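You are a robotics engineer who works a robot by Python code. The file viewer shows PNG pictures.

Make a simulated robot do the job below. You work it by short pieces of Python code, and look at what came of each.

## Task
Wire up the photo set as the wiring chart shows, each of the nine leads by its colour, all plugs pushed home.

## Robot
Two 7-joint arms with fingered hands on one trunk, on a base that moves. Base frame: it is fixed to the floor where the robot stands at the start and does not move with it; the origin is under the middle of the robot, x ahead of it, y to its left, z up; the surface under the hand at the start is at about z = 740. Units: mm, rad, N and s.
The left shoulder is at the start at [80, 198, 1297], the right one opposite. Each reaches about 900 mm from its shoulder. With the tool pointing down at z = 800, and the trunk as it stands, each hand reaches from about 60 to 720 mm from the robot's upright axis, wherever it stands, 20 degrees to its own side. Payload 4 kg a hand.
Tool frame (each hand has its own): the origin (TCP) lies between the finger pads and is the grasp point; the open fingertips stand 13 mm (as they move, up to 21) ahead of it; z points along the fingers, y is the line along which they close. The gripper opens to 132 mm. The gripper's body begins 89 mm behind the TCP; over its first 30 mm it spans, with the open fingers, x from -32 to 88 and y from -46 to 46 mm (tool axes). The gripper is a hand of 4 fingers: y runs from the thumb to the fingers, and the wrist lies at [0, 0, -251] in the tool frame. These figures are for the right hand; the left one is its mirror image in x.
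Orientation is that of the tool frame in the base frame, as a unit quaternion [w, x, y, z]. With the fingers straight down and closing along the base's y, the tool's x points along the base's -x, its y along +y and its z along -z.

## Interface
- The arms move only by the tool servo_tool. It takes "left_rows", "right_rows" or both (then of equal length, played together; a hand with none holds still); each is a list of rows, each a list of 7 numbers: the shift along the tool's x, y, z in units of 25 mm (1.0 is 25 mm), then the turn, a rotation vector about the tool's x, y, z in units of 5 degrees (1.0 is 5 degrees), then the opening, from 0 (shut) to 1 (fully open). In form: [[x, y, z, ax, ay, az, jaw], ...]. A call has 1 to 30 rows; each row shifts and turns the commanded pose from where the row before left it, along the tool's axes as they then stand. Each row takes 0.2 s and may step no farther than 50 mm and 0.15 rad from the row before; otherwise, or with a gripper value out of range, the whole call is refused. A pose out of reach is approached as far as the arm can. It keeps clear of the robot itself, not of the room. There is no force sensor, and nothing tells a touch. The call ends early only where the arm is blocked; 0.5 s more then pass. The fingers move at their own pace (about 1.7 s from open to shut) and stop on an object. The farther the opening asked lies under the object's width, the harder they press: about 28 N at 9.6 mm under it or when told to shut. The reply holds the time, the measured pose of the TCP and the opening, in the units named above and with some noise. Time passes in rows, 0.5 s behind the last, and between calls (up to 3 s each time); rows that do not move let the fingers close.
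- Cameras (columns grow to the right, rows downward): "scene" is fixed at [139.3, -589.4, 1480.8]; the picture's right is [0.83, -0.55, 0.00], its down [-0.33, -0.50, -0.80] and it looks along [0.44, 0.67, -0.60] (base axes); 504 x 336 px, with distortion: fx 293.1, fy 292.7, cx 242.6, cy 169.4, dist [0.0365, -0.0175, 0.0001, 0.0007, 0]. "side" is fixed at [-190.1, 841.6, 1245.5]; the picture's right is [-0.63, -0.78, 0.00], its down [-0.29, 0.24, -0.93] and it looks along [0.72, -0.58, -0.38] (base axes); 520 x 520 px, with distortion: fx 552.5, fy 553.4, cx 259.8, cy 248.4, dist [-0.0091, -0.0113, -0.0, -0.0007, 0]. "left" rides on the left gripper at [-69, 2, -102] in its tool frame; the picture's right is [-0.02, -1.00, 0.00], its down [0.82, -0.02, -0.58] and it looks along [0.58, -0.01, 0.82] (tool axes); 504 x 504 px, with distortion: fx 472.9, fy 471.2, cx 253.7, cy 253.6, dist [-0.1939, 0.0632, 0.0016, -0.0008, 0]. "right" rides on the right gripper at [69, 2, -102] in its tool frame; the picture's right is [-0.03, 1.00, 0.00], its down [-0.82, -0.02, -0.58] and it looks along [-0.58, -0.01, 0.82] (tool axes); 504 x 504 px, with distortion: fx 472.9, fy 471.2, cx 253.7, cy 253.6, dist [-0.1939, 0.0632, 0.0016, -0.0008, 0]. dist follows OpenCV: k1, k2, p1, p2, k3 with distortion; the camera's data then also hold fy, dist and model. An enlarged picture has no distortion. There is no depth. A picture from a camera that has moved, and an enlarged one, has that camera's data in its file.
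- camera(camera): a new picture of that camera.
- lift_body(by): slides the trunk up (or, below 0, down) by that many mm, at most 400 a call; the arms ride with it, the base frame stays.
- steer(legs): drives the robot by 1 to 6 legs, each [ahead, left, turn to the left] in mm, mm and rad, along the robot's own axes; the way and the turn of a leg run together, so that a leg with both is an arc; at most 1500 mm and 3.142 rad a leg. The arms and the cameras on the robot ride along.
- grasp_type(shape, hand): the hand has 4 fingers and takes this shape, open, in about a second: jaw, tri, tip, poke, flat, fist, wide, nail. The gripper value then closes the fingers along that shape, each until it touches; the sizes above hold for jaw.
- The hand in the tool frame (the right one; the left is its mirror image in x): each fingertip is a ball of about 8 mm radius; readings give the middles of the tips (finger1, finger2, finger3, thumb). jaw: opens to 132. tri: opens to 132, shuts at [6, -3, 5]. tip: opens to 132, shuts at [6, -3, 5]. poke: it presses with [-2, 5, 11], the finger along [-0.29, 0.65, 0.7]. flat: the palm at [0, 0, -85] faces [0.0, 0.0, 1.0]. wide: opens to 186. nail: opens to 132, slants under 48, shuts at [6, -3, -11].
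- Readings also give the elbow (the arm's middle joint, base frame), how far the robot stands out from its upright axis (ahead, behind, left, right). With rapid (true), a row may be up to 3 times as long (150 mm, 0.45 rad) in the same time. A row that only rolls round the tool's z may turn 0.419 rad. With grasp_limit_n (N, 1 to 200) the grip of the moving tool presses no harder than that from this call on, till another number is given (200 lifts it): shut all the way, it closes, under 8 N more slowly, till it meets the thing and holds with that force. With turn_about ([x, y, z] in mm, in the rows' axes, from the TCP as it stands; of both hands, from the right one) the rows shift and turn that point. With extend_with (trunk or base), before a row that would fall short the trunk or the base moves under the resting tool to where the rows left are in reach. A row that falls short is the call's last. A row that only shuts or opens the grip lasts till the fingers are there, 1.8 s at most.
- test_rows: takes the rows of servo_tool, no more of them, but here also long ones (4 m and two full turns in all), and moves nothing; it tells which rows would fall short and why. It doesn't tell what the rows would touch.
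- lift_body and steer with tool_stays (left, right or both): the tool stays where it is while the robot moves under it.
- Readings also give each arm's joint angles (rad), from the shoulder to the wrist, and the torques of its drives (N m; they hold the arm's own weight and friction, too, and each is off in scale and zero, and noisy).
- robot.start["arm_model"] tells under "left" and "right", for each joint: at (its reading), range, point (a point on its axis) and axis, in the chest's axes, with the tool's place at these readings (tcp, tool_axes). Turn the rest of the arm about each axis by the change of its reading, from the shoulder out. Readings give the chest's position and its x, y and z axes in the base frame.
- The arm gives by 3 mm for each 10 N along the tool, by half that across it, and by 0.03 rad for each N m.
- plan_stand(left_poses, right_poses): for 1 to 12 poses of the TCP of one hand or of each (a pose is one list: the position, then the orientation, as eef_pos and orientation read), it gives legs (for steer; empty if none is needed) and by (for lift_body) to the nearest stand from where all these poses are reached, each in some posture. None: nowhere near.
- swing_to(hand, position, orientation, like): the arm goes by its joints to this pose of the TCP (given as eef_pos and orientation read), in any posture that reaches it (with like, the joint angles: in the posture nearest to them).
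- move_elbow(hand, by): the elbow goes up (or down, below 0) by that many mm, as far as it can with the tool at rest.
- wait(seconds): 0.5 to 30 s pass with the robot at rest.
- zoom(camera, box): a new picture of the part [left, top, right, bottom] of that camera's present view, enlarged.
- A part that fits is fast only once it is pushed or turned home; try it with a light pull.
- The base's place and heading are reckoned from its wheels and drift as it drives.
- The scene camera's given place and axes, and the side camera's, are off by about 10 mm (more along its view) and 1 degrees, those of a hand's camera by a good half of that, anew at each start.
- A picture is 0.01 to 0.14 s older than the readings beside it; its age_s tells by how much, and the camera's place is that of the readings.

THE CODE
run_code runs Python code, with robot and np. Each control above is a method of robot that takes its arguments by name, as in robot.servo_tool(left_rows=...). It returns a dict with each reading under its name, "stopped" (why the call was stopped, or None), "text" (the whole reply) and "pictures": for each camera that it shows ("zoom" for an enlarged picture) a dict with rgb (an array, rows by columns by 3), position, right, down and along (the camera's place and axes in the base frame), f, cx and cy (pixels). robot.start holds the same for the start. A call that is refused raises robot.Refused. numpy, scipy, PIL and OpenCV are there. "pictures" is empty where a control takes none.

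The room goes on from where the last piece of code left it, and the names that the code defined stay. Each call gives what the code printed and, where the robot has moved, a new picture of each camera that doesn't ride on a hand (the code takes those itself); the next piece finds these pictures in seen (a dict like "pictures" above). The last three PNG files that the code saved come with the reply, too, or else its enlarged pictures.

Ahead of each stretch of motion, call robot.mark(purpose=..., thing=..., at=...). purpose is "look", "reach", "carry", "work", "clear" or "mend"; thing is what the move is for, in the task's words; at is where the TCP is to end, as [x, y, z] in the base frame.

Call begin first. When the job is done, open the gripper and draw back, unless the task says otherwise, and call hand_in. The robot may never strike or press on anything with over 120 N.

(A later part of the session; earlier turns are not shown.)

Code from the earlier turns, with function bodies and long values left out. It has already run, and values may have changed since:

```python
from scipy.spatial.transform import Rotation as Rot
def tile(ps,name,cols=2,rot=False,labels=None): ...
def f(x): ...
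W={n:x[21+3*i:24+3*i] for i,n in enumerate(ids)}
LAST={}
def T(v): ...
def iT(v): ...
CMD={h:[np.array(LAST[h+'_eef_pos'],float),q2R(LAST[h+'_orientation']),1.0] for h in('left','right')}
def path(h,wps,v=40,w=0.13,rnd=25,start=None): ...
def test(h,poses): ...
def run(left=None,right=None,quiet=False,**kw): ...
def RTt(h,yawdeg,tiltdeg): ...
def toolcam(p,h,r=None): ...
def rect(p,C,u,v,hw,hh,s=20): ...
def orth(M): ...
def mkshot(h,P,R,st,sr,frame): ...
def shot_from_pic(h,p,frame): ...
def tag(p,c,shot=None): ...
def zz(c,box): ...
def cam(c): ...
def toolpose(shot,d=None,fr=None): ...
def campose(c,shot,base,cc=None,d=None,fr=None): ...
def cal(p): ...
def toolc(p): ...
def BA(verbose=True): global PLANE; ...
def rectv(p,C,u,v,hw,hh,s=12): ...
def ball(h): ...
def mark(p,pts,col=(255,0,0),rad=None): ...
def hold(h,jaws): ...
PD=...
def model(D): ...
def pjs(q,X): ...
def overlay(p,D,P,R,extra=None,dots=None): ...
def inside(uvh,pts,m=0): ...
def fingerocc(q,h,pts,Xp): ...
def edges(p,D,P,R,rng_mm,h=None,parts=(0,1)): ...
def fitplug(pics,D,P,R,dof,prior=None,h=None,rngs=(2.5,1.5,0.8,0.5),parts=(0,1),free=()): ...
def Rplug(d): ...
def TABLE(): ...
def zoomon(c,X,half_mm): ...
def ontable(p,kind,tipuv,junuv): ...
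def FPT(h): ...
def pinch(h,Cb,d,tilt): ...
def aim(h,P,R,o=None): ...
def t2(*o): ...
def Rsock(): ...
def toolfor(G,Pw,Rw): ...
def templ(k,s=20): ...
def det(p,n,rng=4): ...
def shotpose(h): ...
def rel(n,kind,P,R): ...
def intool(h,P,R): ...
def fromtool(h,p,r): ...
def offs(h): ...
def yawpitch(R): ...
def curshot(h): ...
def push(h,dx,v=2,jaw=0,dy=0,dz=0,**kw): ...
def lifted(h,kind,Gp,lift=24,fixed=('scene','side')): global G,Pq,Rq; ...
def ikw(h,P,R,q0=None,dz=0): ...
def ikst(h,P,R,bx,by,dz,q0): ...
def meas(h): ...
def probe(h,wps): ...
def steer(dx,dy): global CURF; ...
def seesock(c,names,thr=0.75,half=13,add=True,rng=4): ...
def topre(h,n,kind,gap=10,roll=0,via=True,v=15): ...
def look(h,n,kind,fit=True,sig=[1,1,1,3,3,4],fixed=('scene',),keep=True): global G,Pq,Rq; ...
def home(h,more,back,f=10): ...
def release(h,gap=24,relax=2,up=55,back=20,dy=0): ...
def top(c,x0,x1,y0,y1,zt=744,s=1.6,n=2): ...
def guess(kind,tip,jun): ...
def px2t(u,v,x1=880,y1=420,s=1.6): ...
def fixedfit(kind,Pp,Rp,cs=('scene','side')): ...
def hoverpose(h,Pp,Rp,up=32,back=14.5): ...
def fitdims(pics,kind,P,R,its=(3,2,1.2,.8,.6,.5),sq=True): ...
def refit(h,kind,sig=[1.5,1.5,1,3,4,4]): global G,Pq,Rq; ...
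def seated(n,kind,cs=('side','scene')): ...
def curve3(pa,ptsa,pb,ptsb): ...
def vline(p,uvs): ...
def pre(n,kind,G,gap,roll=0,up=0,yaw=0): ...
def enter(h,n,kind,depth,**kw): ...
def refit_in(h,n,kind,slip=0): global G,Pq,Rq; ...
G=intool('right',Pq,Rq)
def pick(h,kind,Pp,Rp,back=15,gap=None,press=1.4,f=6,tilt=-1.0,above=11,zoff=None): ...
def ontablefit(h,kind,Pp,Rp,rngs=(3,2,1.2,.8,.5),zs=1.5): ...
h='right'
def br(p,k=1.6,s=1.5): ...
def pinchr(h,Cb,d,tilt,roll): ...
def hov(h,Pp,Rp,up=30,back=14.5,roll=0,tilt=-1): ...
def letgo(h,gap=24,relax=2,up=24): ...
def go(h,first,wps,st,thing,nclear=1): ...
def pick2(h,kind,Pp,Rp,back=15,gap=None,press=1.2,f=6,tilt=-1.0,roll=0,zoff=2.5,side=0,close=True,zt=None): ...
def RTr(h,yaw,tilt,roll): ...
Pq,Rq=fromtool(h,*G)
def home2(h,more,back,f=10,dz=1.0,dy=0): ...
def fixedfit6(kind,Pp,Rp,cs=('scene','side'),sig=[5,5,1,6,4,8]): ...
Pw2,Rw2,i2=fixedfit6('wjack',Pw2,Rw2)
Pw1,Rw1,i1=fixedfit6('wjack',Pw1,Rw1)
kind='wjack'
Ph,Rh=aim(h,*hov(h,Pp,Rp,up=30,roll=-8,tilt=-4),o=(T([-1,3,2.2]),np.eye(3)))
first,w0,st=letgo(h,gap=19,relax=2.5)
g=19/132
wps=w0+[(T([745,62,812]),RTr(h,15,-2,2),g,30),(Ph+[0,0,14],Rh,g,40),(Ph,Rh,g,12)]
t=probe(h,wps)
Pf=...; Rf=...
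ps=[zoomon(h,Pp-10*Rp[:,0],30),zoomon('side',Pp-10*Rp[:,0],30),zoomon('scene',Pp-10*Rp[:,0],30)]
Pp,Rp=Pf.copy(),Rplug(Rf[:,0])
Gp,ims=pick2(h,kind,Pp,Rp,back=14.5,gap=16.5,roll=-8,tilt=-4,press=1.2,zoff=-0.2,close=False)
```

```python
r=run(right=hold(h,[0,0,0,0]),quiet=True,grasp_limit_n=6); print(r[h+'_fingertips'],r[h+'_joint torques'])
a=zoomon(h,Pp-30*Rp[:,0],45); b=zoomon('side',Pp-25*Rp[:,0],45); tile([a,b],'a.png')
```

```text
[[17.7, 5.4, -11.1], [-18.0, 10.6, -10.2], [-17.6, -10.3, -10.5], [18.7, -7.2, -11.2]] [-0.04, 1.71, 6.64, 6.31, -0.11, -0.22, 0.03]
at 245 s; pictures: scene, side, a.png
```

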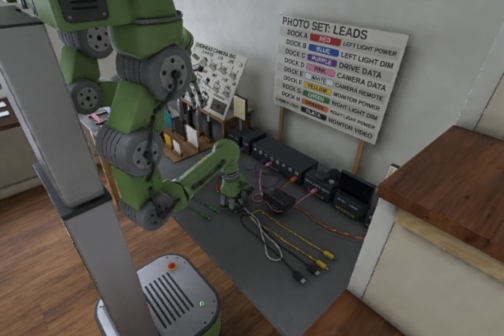

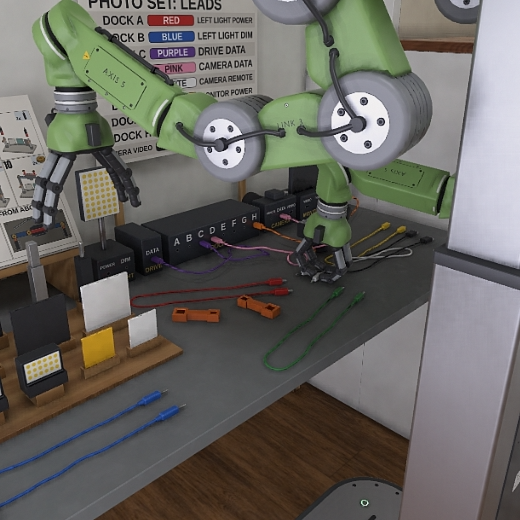

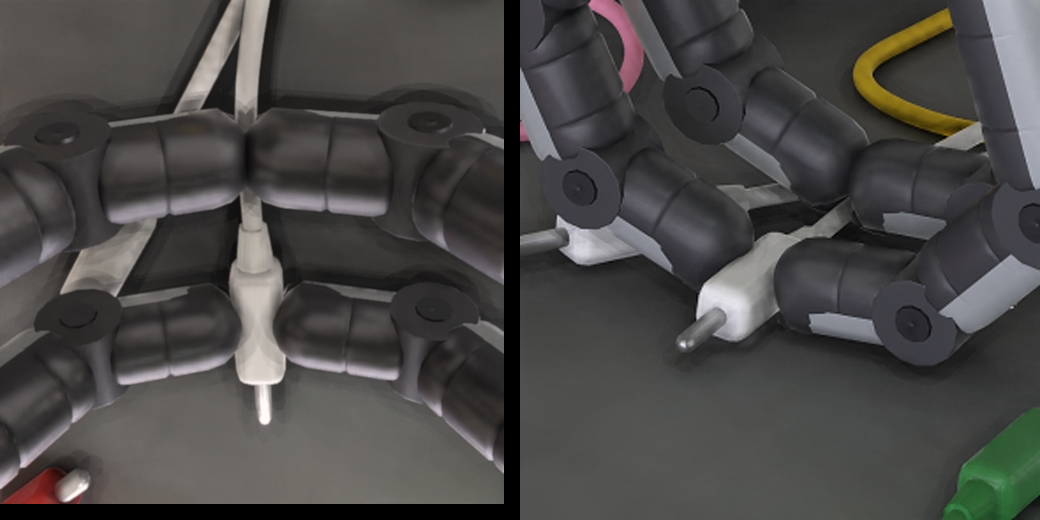

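```python
Gp=(Gp[0]+[0,-0.3,0],Gp[1]@Rot.from_rotvec([np.radians(-10),0,0]).as_matrix())
robot.mark(purpose='carry',thing='near plug of the white lead',at=(CMD[h][0]+[0,0,26]).tolist())
lifted(h,kind,Gp,lift=26,fixed=('scene','side')); print(yawpitch(Rq), np.degrees(Rot.from_matrix(G[1]).as_euler('ZYX')))
```

```text
right n 5 at [574.63  -3.99 765.6 ] err [ 0.48  2.97 -0.09] rot err deg [-0.7  -0.1   0.26] gap 0.4 t 246.5
[[17.7, 5.4, -11.1], [-18.0, 10.6, -10.2], [-17.6, -10.3, -10.5], [18.7, -7.2, -11.2]]
fit d [ 0.69  0.06  0.53 -0.93 -1.09  0.33] sd [0.58 0.06 0.6  1.73 1.08 0.23] n [88] medres 0.52
in tool [-33.42   0.41  -8.72] expected [-32.78   0.33  -8.15] turn [-0.93 -1.09  0.33]
yaw 102.6 nosedown -0.8 roll -11.0 [179.62   5.07 177.04]
at 247 s; pictures: scene, side, a.png
```

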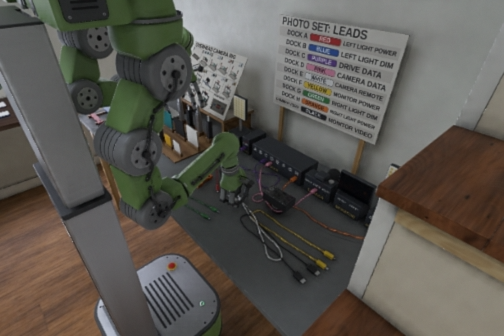

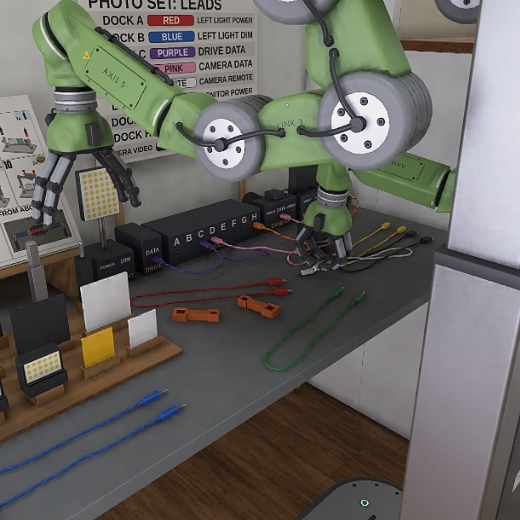

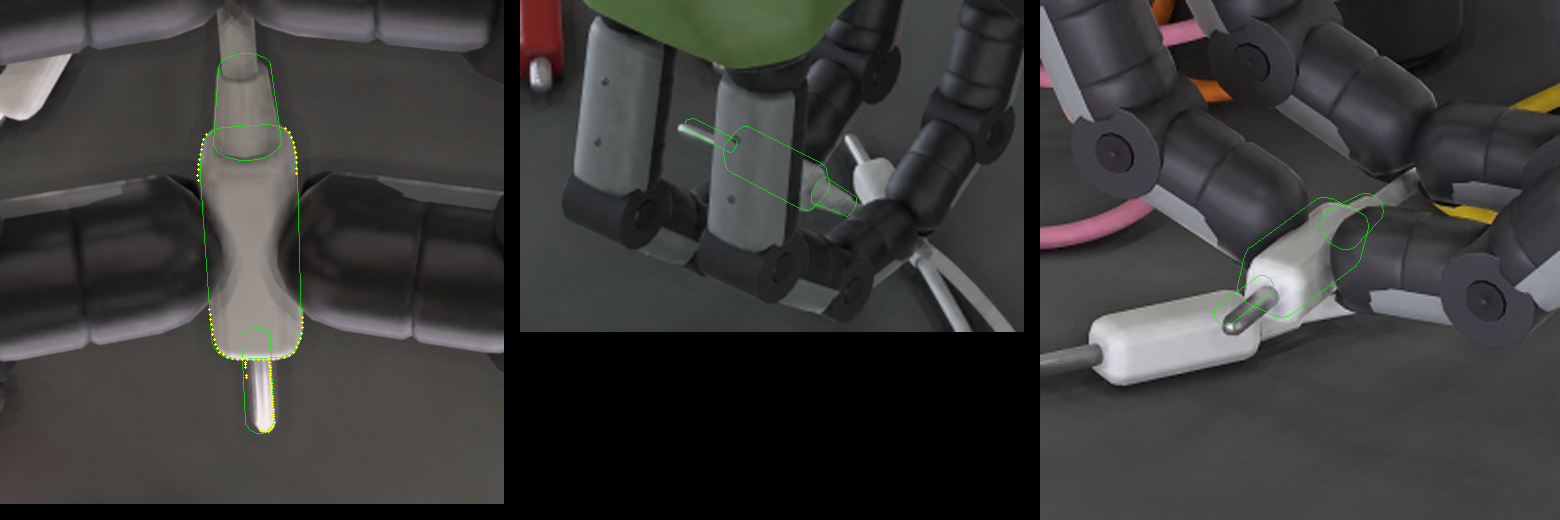

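```python
n='REM'; ROLL=-11
P1,R1_=aim(h,*pre(n,kind,G,10,roll=ROLL),o=(T([0,3.7,1]),offs(h)[1]))
wps=[(T([615,22,790]),RTr(h,65,-4,-8),0,25),(T([738,32,784]),RTr(h,5,-4,-8),0,30),(T([750,-30,781]),RTr(h,-3,-4,-8),0,25),(T([752,-118,778]),RTr(h,0,-4,-8),0,22),(P1,R1_,0,8)]
t=probe(h,wps); print(t, iT(P1))
if t.startswith('every'):
    robot.mark(purpose='carry',thing='white plug to camera REMOTE',at=P1.tolist())
    r=run(right=path(h,wps)); print(r[h+'_fingertips'],r[h+'_joint angles'],r[h+'_joint torques'])
    look(h,n,kind,fixed=('side','scene'))
```

```text
every row is in reach [ 771.59 -124.65  770.34]
right n 24 at [ 770.92 -119.37  771.9 ] err [-0.68  5.28  1.56] rot err deg [-0.52  0.11  0.35] gap 0.4 t 251.6
[[17.7, 5.4, -11.1], [-18.0, 10.6, -10.2], [-17.6, -10.3, -10.5], [18.7, -7.2, -11.2]] [0.101, 0.264, 0.267, 1.189, 2.187, 2.25, 0.653] [0.32, 13.56, 11.11, 6.4, -0.18, -0.15, 0.04]
right sockets score(dy,dz): H:- REM:0.93(-0.1,0.2) CD:- CV:-
fit d [-0.45  0.32  0.31  2.24  1.36  1.11] sd [0.5  0.05 0.55 1.62 0.69 0.18] n [110] medres 0.31
tip rel REM [-12.05   1.08   0.13] face rel [-26.04   0.84   0.56] yaw 0.9 nosedown 1.7 roll -8.6
in tool [-32.95   0.75  -8.98] was [-33.42   0.41  -8.72]
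at 252 s; pictures: scene, side, a.png
```

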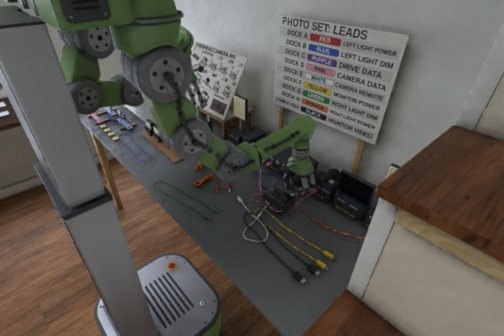

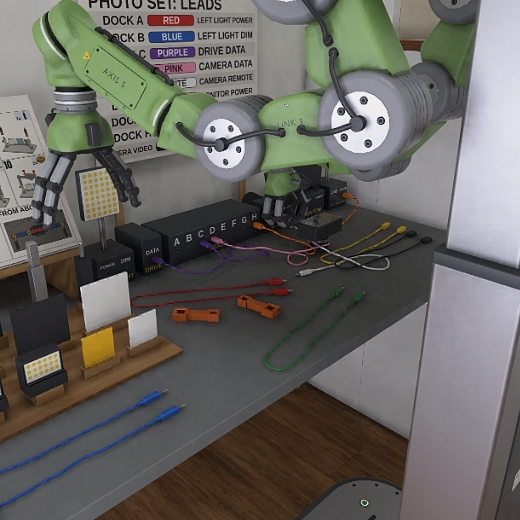

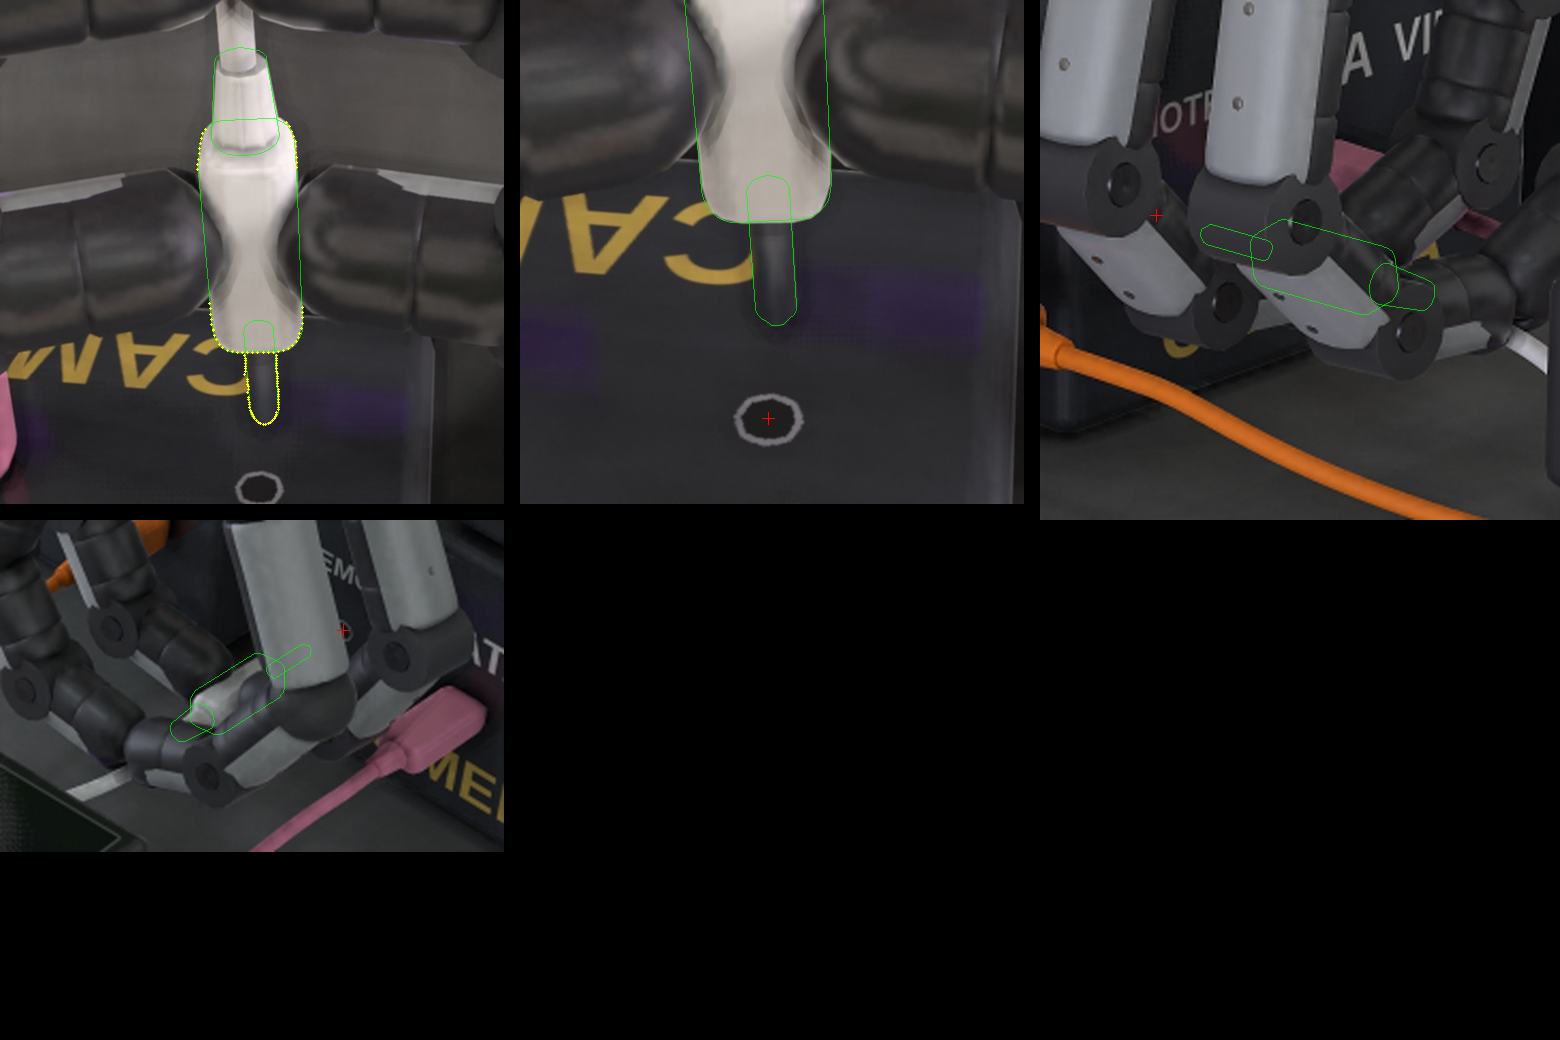

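```python
ROLL=-9
P1,R1_=aim(h,*pre(n,kind,G,2.5,roll=ROLL,up=-0.5))
r=run(right=path(h,[(P1+Rsock()@[-4,0,0],R1_,0,5),(P1,R1_,0,3.5)])); print(r[h+'_fingertips'],r[h+'_joint torques'])
look(h,n,kind,fixed=(),keep=False)
Pq,Rq=fromtool(h,*G); tile([br(zoomon(h,W[n],13),1.8,1.4),br(zoomon('side',W[n],25),1.5,1.3),br(zoomon('scene',W[n],25),1.6,1.4)],'b.png',cols=3)
```

```text
right n 4 at [ 781.95 -120.57  770.9 ] err [0.7  4.46 1.72] rot err deg [-0.44  0.26  0.11] gap 0.4 t 252.9
[[17.7, 5.4, -11.1], [-18.0, 10.6, -10.2], [-17.6, -10.3, -10.5], [18.7, -7.2, -11.2]] [-0.43, 14.72, 10.29, 6.38, -0.16, -0.16, 0.07]
right sockets score(dy,dz): H:- REM:- CD:- CV:-
fit d [-0.18  0.01  0.16  1.42  0.25  0.06] sd [0.52 0.05 0.55 1.71 0.84 0.2 ] n [108] medres 0.17
tip rel REM [-1.19 -1.07  0.25] face rel [-15.19  -1.02   0.47] yaw -0.2 nosedown 0.9 roll -7.5
in tool [-32.76   0.75  -9.13] was [-32.95   0.75  -8.98]
at 253 s; pictures: scene, side, a.png
```

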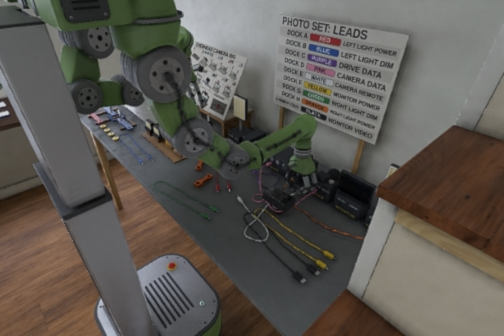

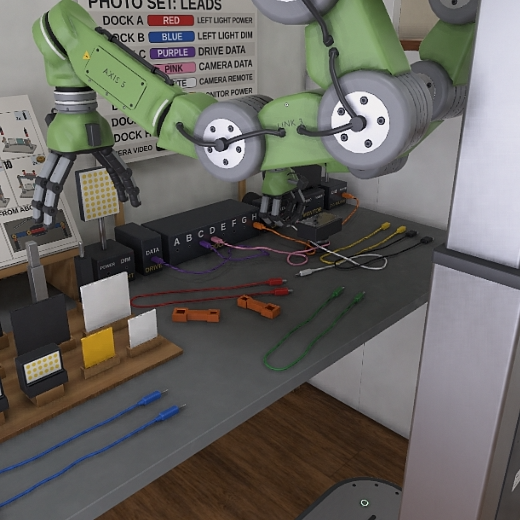

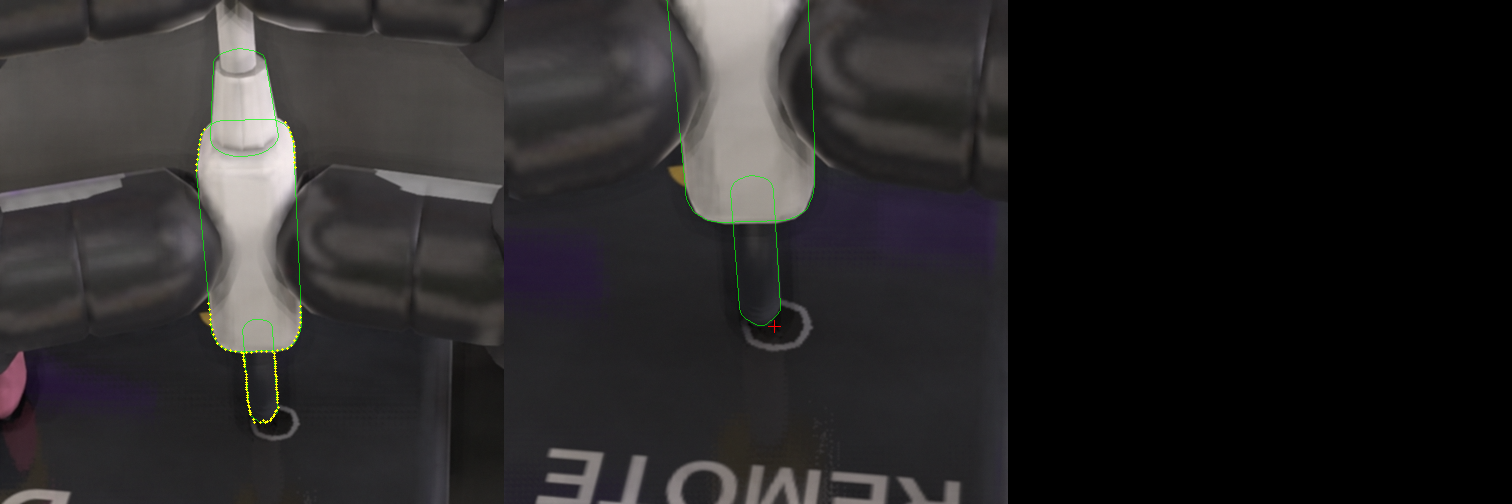

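View b.png

```text
The path b.png is not an absolute path, it should start with `/`. Maybe you meant /b.png?
```

```python
tile([br(zoomon(h,W[n],13),2.2,1.4),br(zoomon('side',W[n],25),1.5,1.3),br(zoomon('scene',W[n],25),1.6,1.4)],'b.png',cols=3)
```

```text
at 253 s; pictures: none, as the robot has not moved
```

```python
tile([br(zoomon(h,W[n],13),2.2,1.4),br(zoomon('scene',W[n],25),1.6,1.4)],'b.png',cols=2)
```

```text
at 253 s; pictures: b.png
```

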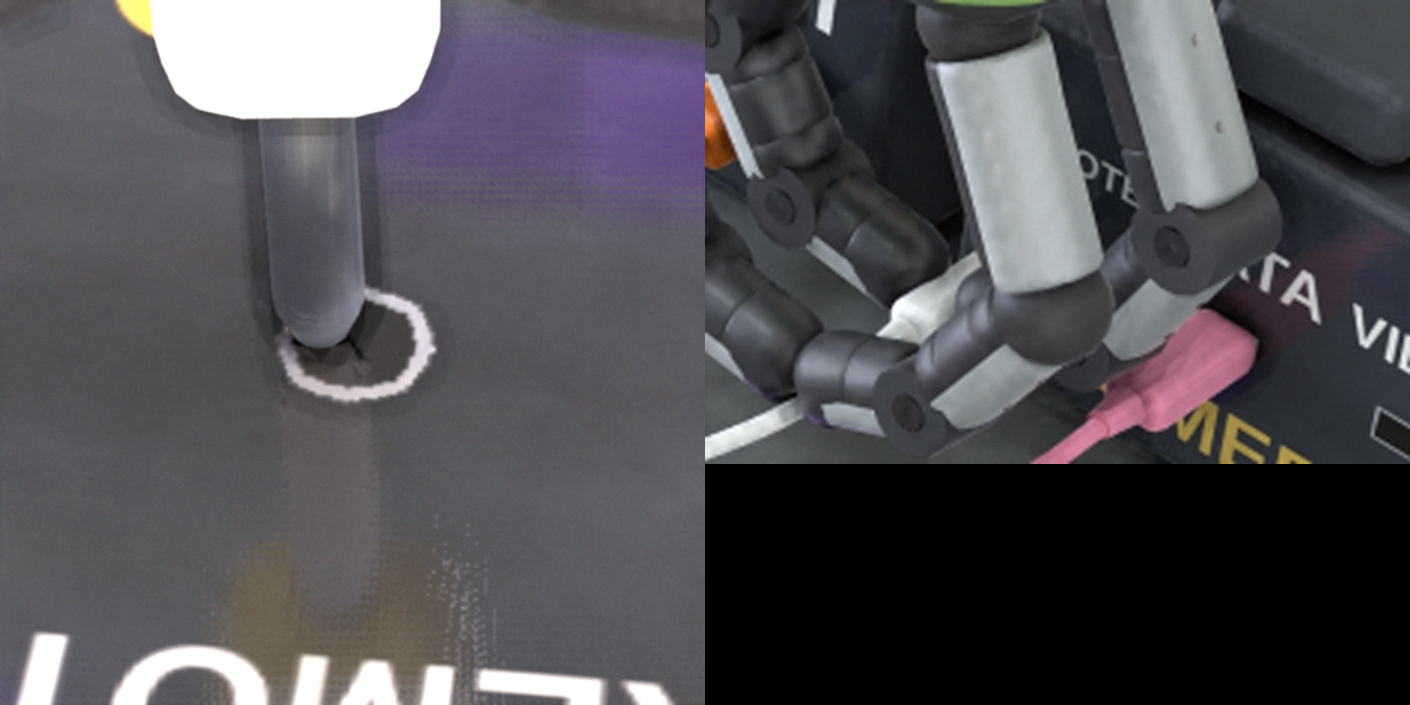

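```python
robot.mark(purpose='work',thing='white plug into camera REMOTE',at=pre(n,kind,G,-14,roll=ROLL)[0].tolist())
P,R,_=CMD[h]; P=P+Rsock()@[-0.5,1.3,0.4]
r=run(right=path(h,[(P,R,0,1.5),(P+Rsock()@[10,0,0],R,0,2.5)])); print('tq',r[h+'_joint torques'],r[h+'_fingertips'])
Pq,Rq=fromtool(h,*G); rel(n,kind,Pq,Rq)
tile([zoomon(h,Pq-12*Rq[:,0],27),br(zoomon(h,W[n],13),1.8,1),zoomon('scene',Pq-8*Rq[:,0],35)],'a.png',cols=3)
```

```text
right n 7 at [ 788.25 -119.04  771.2 ] err [-2.5   4.72  1.62] rot err deg [-0.43  0.27  0.23] gap 0.4 t 254.4
tq [-0.34, 16.62, 11.74, 6.95, 0.01, -0.59, 0.01] [[17.7, 5.4, -11.1], [-18.0, 10.6, -10.2], [-17.6, -10.3, -10.5], [18.7, -7.2, -11.2]]
tip rel REM [5.29 0.52 0.44] face rel [-8.71  0.55  0.6 ] yaw -0.1 nosedown 0.7 roll -8.9
at 254 s; pictures: scene, side, a.png
```

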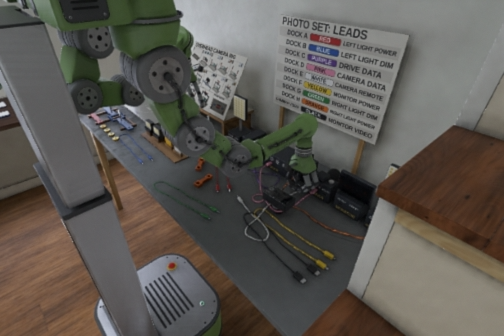

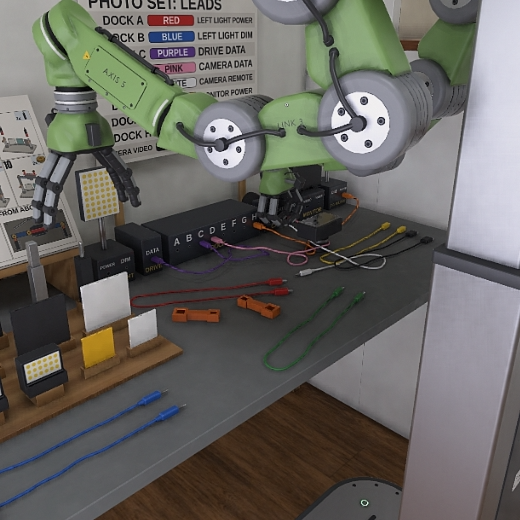

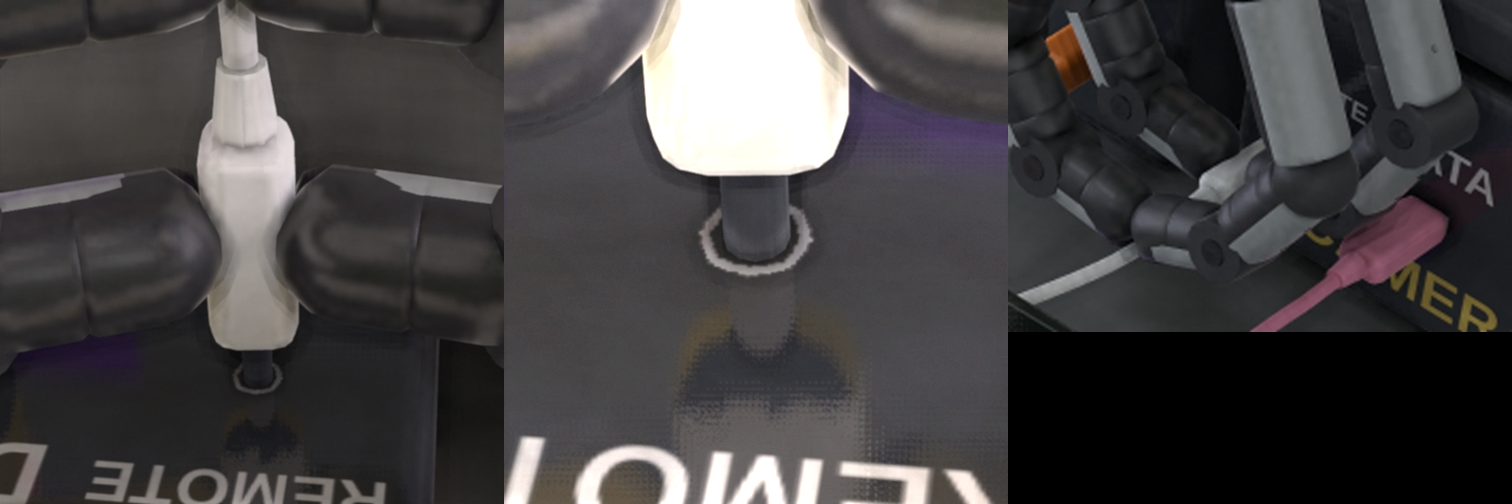

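```python
ims=home2(h,11.5,9,f=8,dz=0.5); tile(ims+seated(n,kind),'a.png',cols=2)
```

```text
right n 7 at [ 796.8  -119.06  769.9 ] err [-5.46  4.74 -0.18] rot err deg [-0.12 -0.21  0.25] gap 0.2 t 256.0
[[17.7, 5.4, -11.1], [-18.0, 10.6, -10.2], [-17.6, -10.3, -10.5], [18.7, -7.2, -11.2]] tq [-0.61, 20.95, 14.02, 8.37, 0.14, -1.54, 0.01]
right n 5 at [ 795.91 -119.87  772.2 ] err [2.65 3.9  2.62] rot err deg [-0.24 -0.21  0.25] gap 0.2 t 257.2
[[17.7, 5.4, -11.1], [-18.0, 10.6, -10.2], [-17.6, -10.3, -10.5], [17.9, -6.9, -10.7]] tq [0.83, 12.45, 10.42, 6.24, -0.49, 0.81, 0.02]
at 257 s; pictures: scene, side, a.png
```

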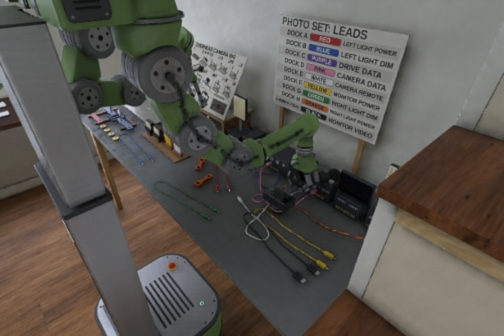

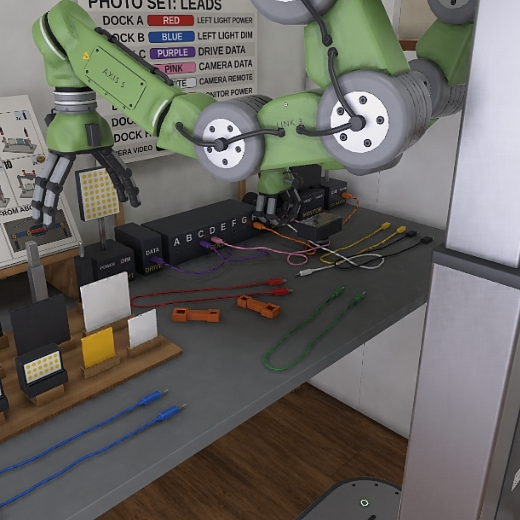

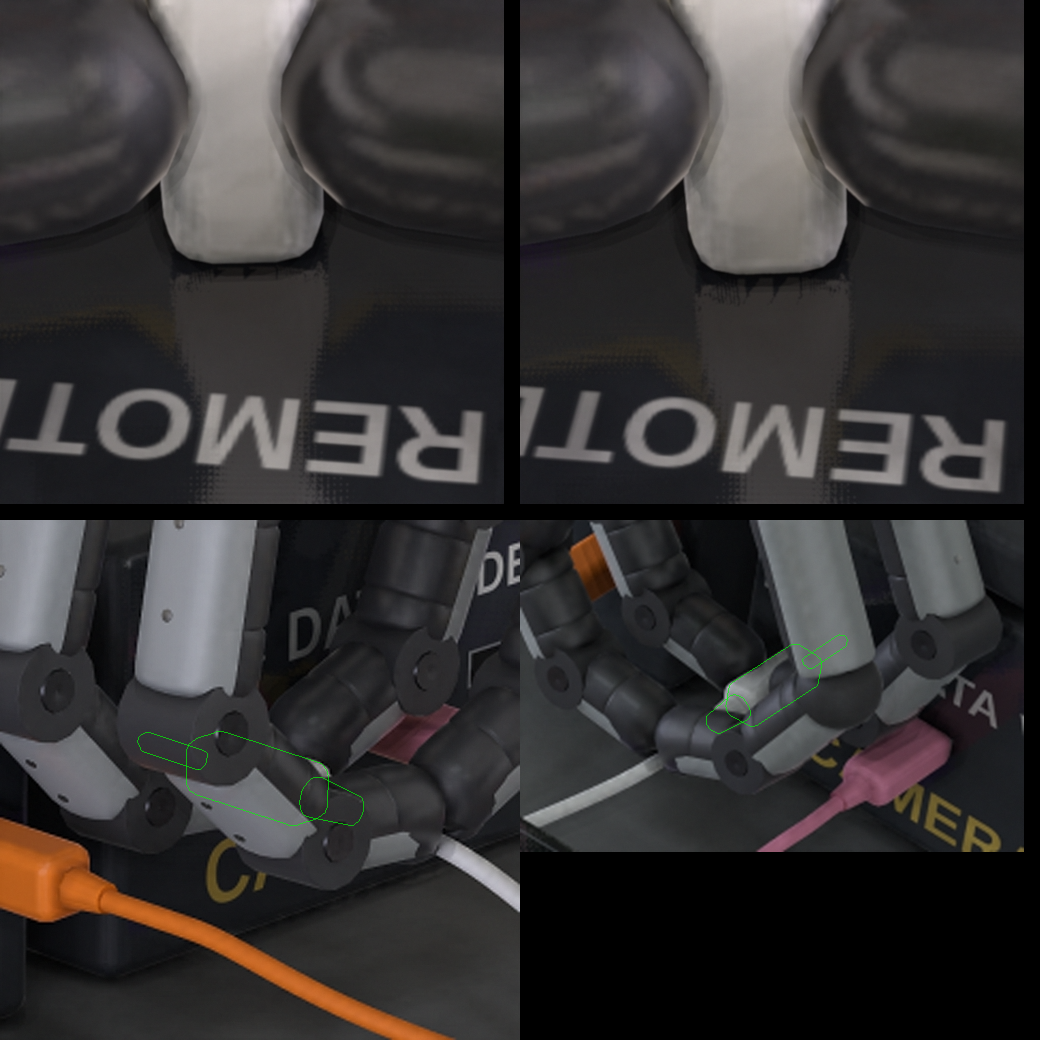

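```python
I=top('scene',400,880,-420,160,s=2); I.save('b.png')
Pw1,Rw1,i1=fixedfit6('wjack',Pw1-[0,0,0.8],Rplug(Rw1[:,0]))
tile(i1+[br(zoomon('side',T([600,-70,745]),120),1.4,1)],'a.png',cols=3)
```

```text
fit d [ 4.91  1.53  0.   -0.    0.    5.98] sd [0.19 0.14 0.01 0.01 0.01 0.54] n [94, 88] medres 0.88
fit d [-0.77  0.43  0.92  4.13 -0.33 -0.73] sd [0.11 0.08 0.07 1.65 0.3  0.36] n [151, 143] medres 0.47
plug [602.6   26.47 746.04] yaw 76.4 nosedown -0.3 roll 4.1
at 257 s; pictures: b.png, a.png
```

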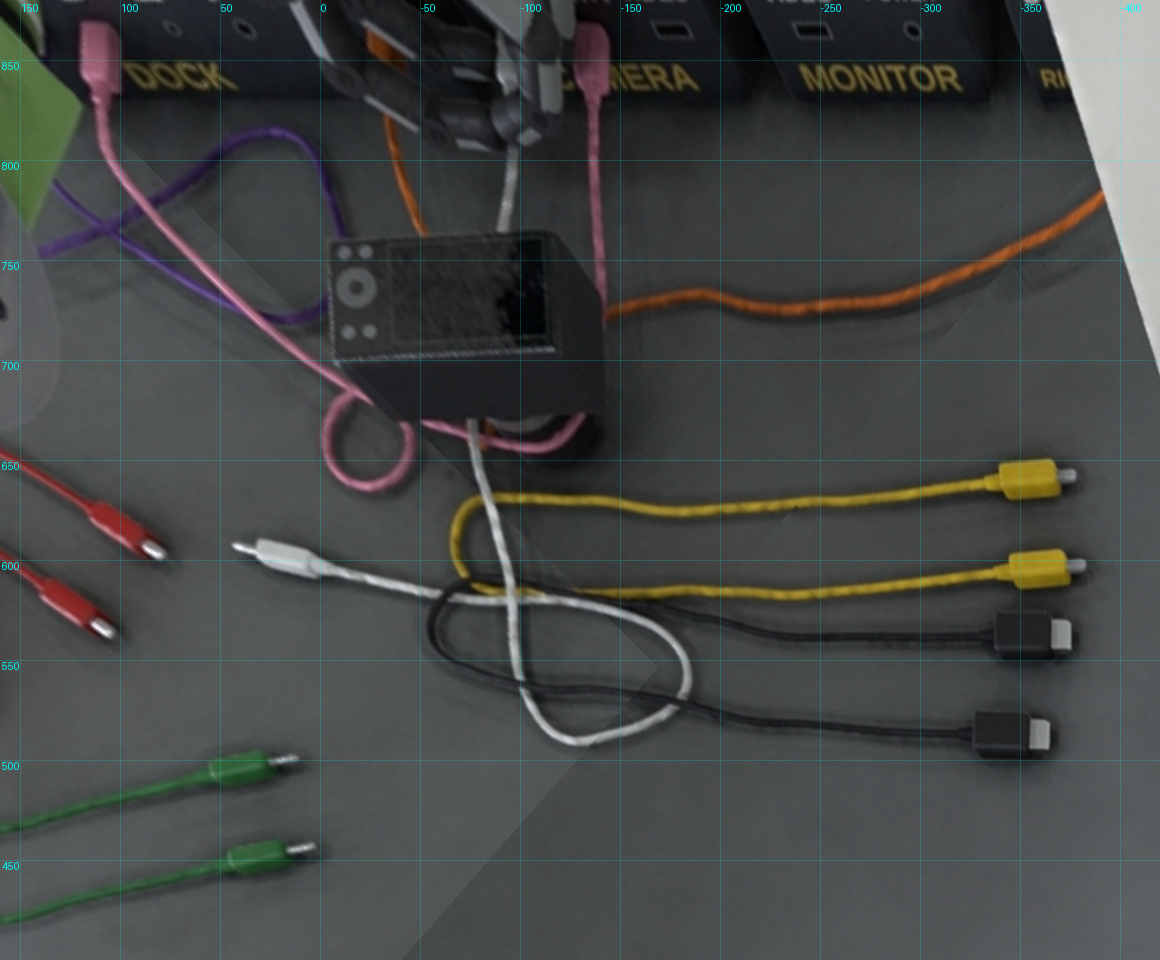

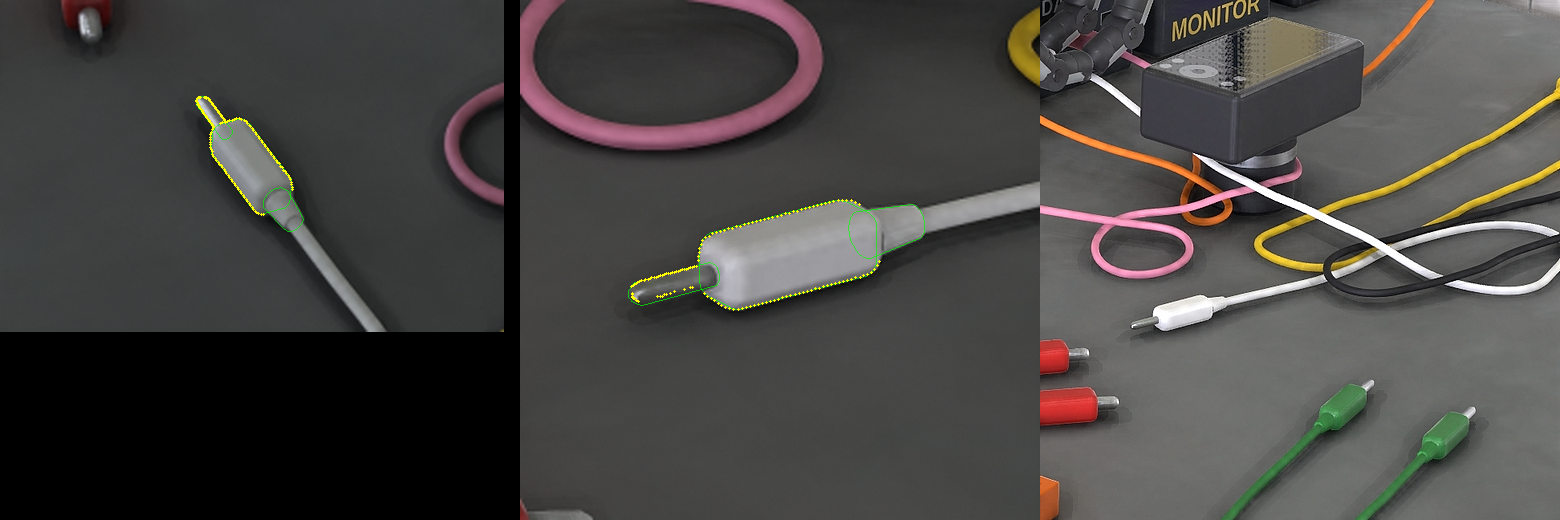

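```python
Pp,Rp=Pw1.copy(),Rplug(Rw1[:,0])
Ph,Rh=aim(h,*hov(h,Pp,Rp,up=30,roll=0,tilt=-1),o=(T([-0.5,3,0]),offs(h)[1]))
first,w0,st=letgo(h,gap=17,relax=2.2); g=19/132
wps=w0+[(T([770,-105,828]),RTr(h,5,-2,-4),g,25),(T([615,2,828]),RTr(h,70,-1,0),g,40),(Ph+[0,0,14],Rh,g,30),(Ph,Rh,g,12)]
t=probe(h,wps); print(t)
if t.startswith('every'):
    robot.mark(purpose='clear',thing='white plug in camera REMOTE',at=w0[0][0].tolist()); r=run(right=first,quiet=True)
    robot.mark(purpose='reach',thing='other plug of the white lead',at=Ph.tolist())
    r=run(right=path(h,wps,start=st)); print(r[h+'_joint torques'],r[h+'_joint angles'],r[h+'_fingertips'])
    Pp,Rp,ims=ontablefit(h,kind,Pp,Rp)
    tile(ims+[cam(h)]+seated('REM',kind),'a.png',cols=2)
```

```text
every row is in reach
right n 18 at [594.12  -4.2  768.4 ] err [-1.14  4.08  1.68] rot err deg [-0.26 -0.02  0.35] gap 18.1 t 262.2
[0.39, 3.49, 8.15, 6.71, 0.03, -0.07, 0.03] [-0.143, -0.506, 0.571, 1.73, 2.307, 2.265, -0.435] [[17.8, 17.2, -11.1], [-17.9, 17.6, -11.1], [-18.4, -16.5, -10.7], [19.1, -18.1, -9.8]]
fit d [ 1.35 -0.62  0.   -0.    0.   -0.35] sd [0.11 0.04 0.01 0.01 0.01 0.16] n [163] medres 0.39
fit d [-1.06  0.04  1.26 -0.    0.    0.04] sd [0.55 0.05 0.67 0.01 0.01 0.16] n [163] medres 0.33
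plug [603.22  26.61 746.4 ] yaw 76.1 nosedown 0.0 roll -0.0 bench seems at 741.4
at 262 s; pictures: scene, side, a.png
```

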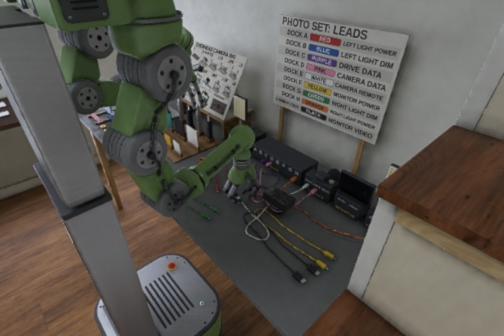

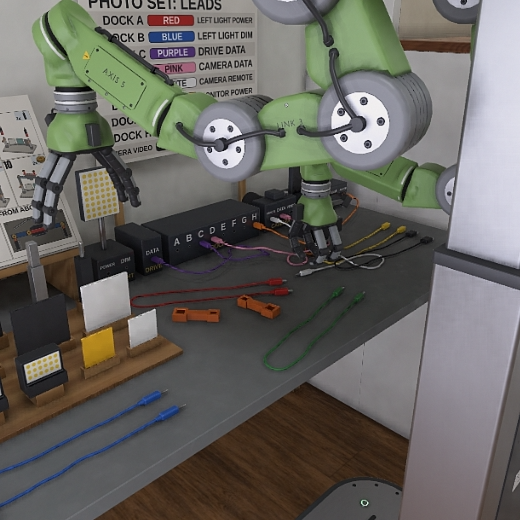

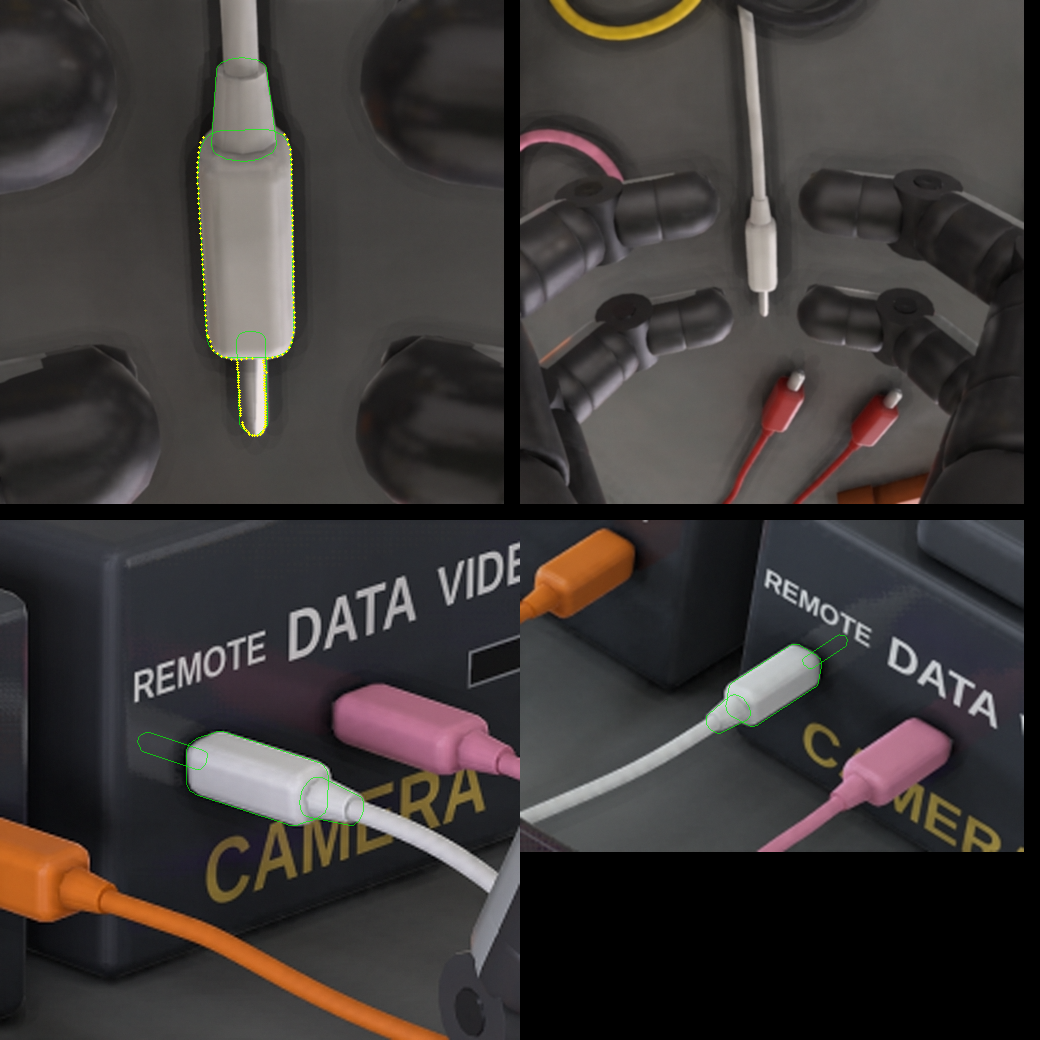

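```python
robot.mark(purpose='reach',thing='other plug of the white lead',at=(Pp-33*Rp[:,0]).tolist())
Gp,ims=pick2(h,kind,Pp,Rp,back=14.5,gap=18.5,roll=0,tilt=-1,press=1.0,zoff=0.2); print(Gp[0]); tile(ims,'b.png')
ft=np.array(LAST[h+'_fingertips'])
if 19<ft[1,1]-ft[2,1]<25:
    robot.mark(purpose='carry',thing='other plug of the white lead',at=(CMD[h][0]+[0,0,26]).tolist())
    lifted(h,kind,Gp,lift=26,fixed=('scene','side')); print(yawpitch(Rq), np.degrees(Rot.from_matrix(G[1]).as_euler('ZYX')))
```

```text
cmd [596.86  -8.53 736.22]
right n 5 at [594.86  -4.78 737.8 ] err [-1.99  3.74  1.58] rot err deg [-0.38  0.1   0.6 ] gap 18.1 t 263.6
[[17.8, 17.2, -11.1], [-17.9, 17.6, -11.1], [-18.4, -16.5, -10.7], [19.1, -18.1, -9.8]] [-0.07, 4.1, 7.73, 6.55, -0.01, -0.03, 0.05] ball z 748.3
[[17.2, 5.6, -9.8], [-17.9, 9.4, -11.2], [-18.2, -11.1, -10.7], [19.2, -9.0, -9.7]] [-0.17, 3.29, 7.18, 6.63, 0.03, 0.04, 0.01] ball z 748.6
[-32.54  -0.    -9.56]
right n 5 at [594.41  -4.33 764.2 ] err [-2.45  4.2   1.98] rot err deg [-0.31  0.    0.11] gap 0.0 t 266.7
[[17.2, 5.6, -9.8], [-17.9, 9.4, -11.2], [-18.2, -11.1, -10.7], [18.4, -7.3, -9.7]]
fit d [-0.72 -0.68  0.34 -1.1  -3.49  0.89] sd [0.59 0.05 0.56 1.57 0.72 0.17] n [114] medres 0.16
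in tool [-31.81  -0.68  -9.88] expected [-32.54  -0.    -9.56] turn [-1.1  -3.49  0.89]
yaw 76.7 nosedown -3.4 roll -1.1 [179.08   4.48 178.85]
at 267 s; pictures: scene, side, b.png, a.png
```

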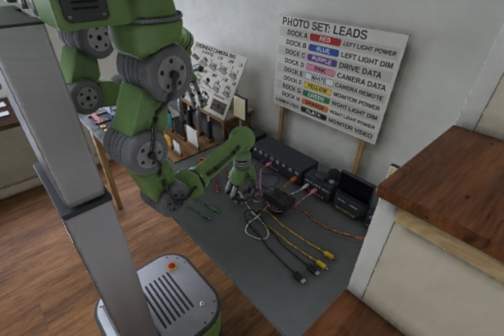

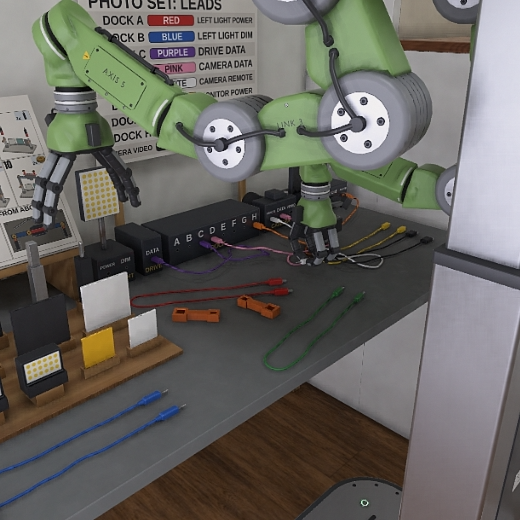

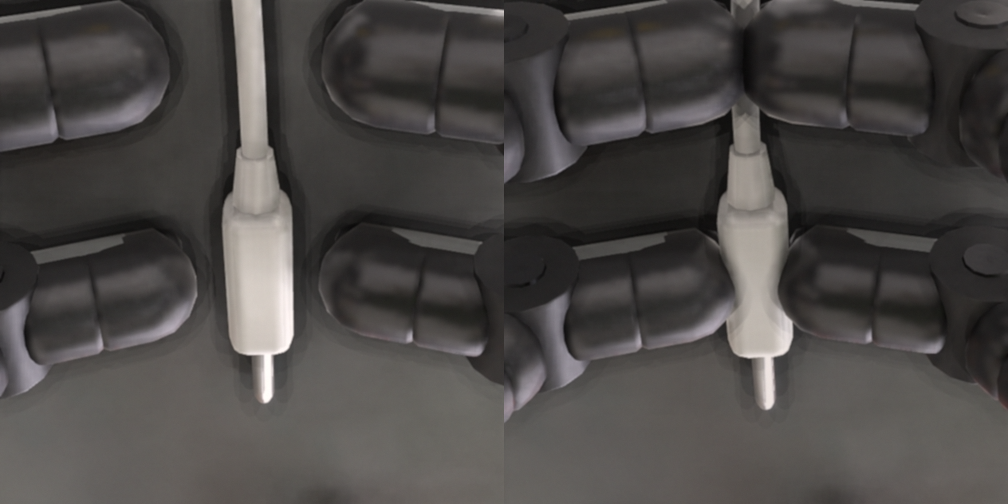

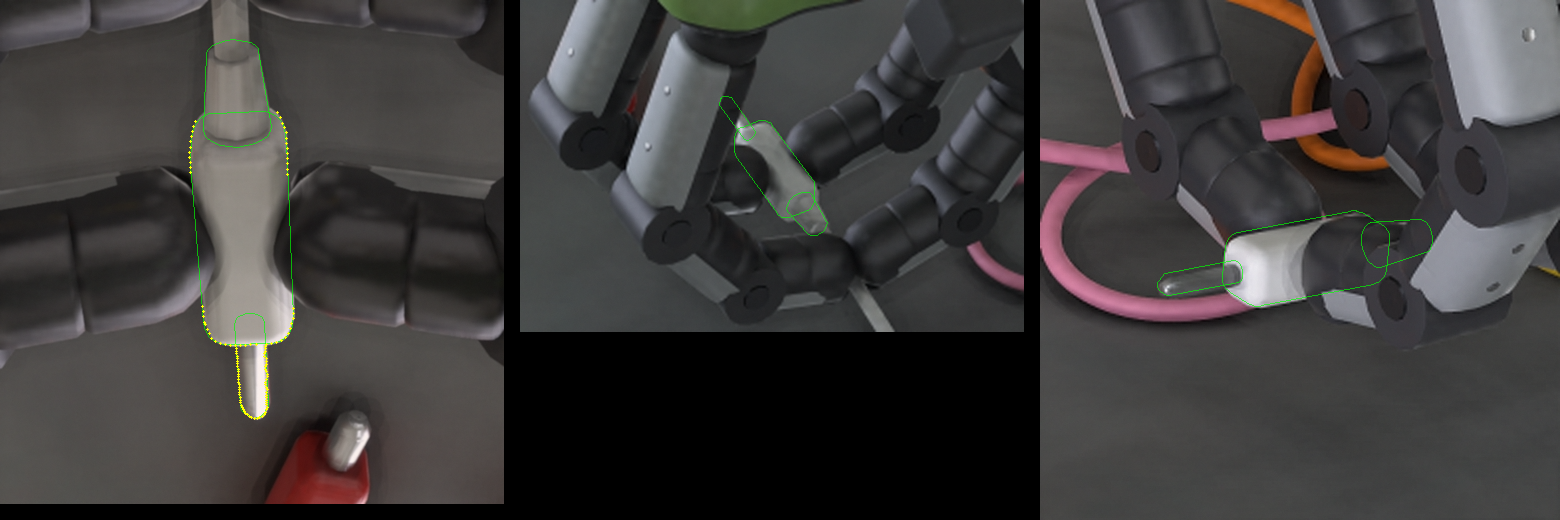

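```python
n='E'; ROLL=9
P1,R1_=aim(h,*pre(n,kind,G,10,roll=ROLL),o=(T([-1.5,4.3,1]),offs(h)[1]))
wps=[(T([635,42,790]),RTr(h,48,-3,4),0,25),(T([745,42,788]),RTr(h,4,-4,10),0,28),(P1,R1_,0,9)]
t=probe(h,wps); print(t, iT(P1))
if t.startswith('every'):
    robot.mark(purpose='carry',thing='white plug to dock E',at=P1.tolist())
    r=run(right=path(h,wps)); print(r[h+'_fingertips'],r[h+'_joint angles'],r[h+'_joint torques'])
    look(h,n,kind,fixed=('side',),sig=[1,1,1,3,5,4])
```

```text
every row is in reach [775.3   40.4  768.86]
right n 16 at [774.7   45.08 769.6 ] err [-0.6   4.69  0.74] rot err deg [-0.31 -0.4   0.32] gap 0.0 t 274.2
[[17.2, 5.6, -9.8], [-17.9, 9.4, -11.2], [-18.2, -11.1, -10.7], [17.8, -6.7, -10.3]] [-0.08, 0.279, 0.223, 1.215, 2.543, 2.217, 0.906] [0.01, 13.48, 10.14, 6.77, 0.26, 0.15, 0.04]
right sockets score(dy,dz): C:- D:- E:0.91(-0.0,0.9) F:0.87(0.2,0.9) G:-
fit d [-0.48  0.11  0.44  0.17 -0.23  0.29] sd [0.5  0.06 0.54 1.59 0.74 0.2 ] n [95] medres 0.3
tip rel E [-10.72  -0.63   0.35] face rel [-24.72  -0.74   0.19] yaw 0.5 nosedown -0.7 roll 9.2
in tool [-31.3   -0.57 -10.28] was [-31.81  -0.68  -9.88]
at 276 s; pictures: scene, side, a.png
```

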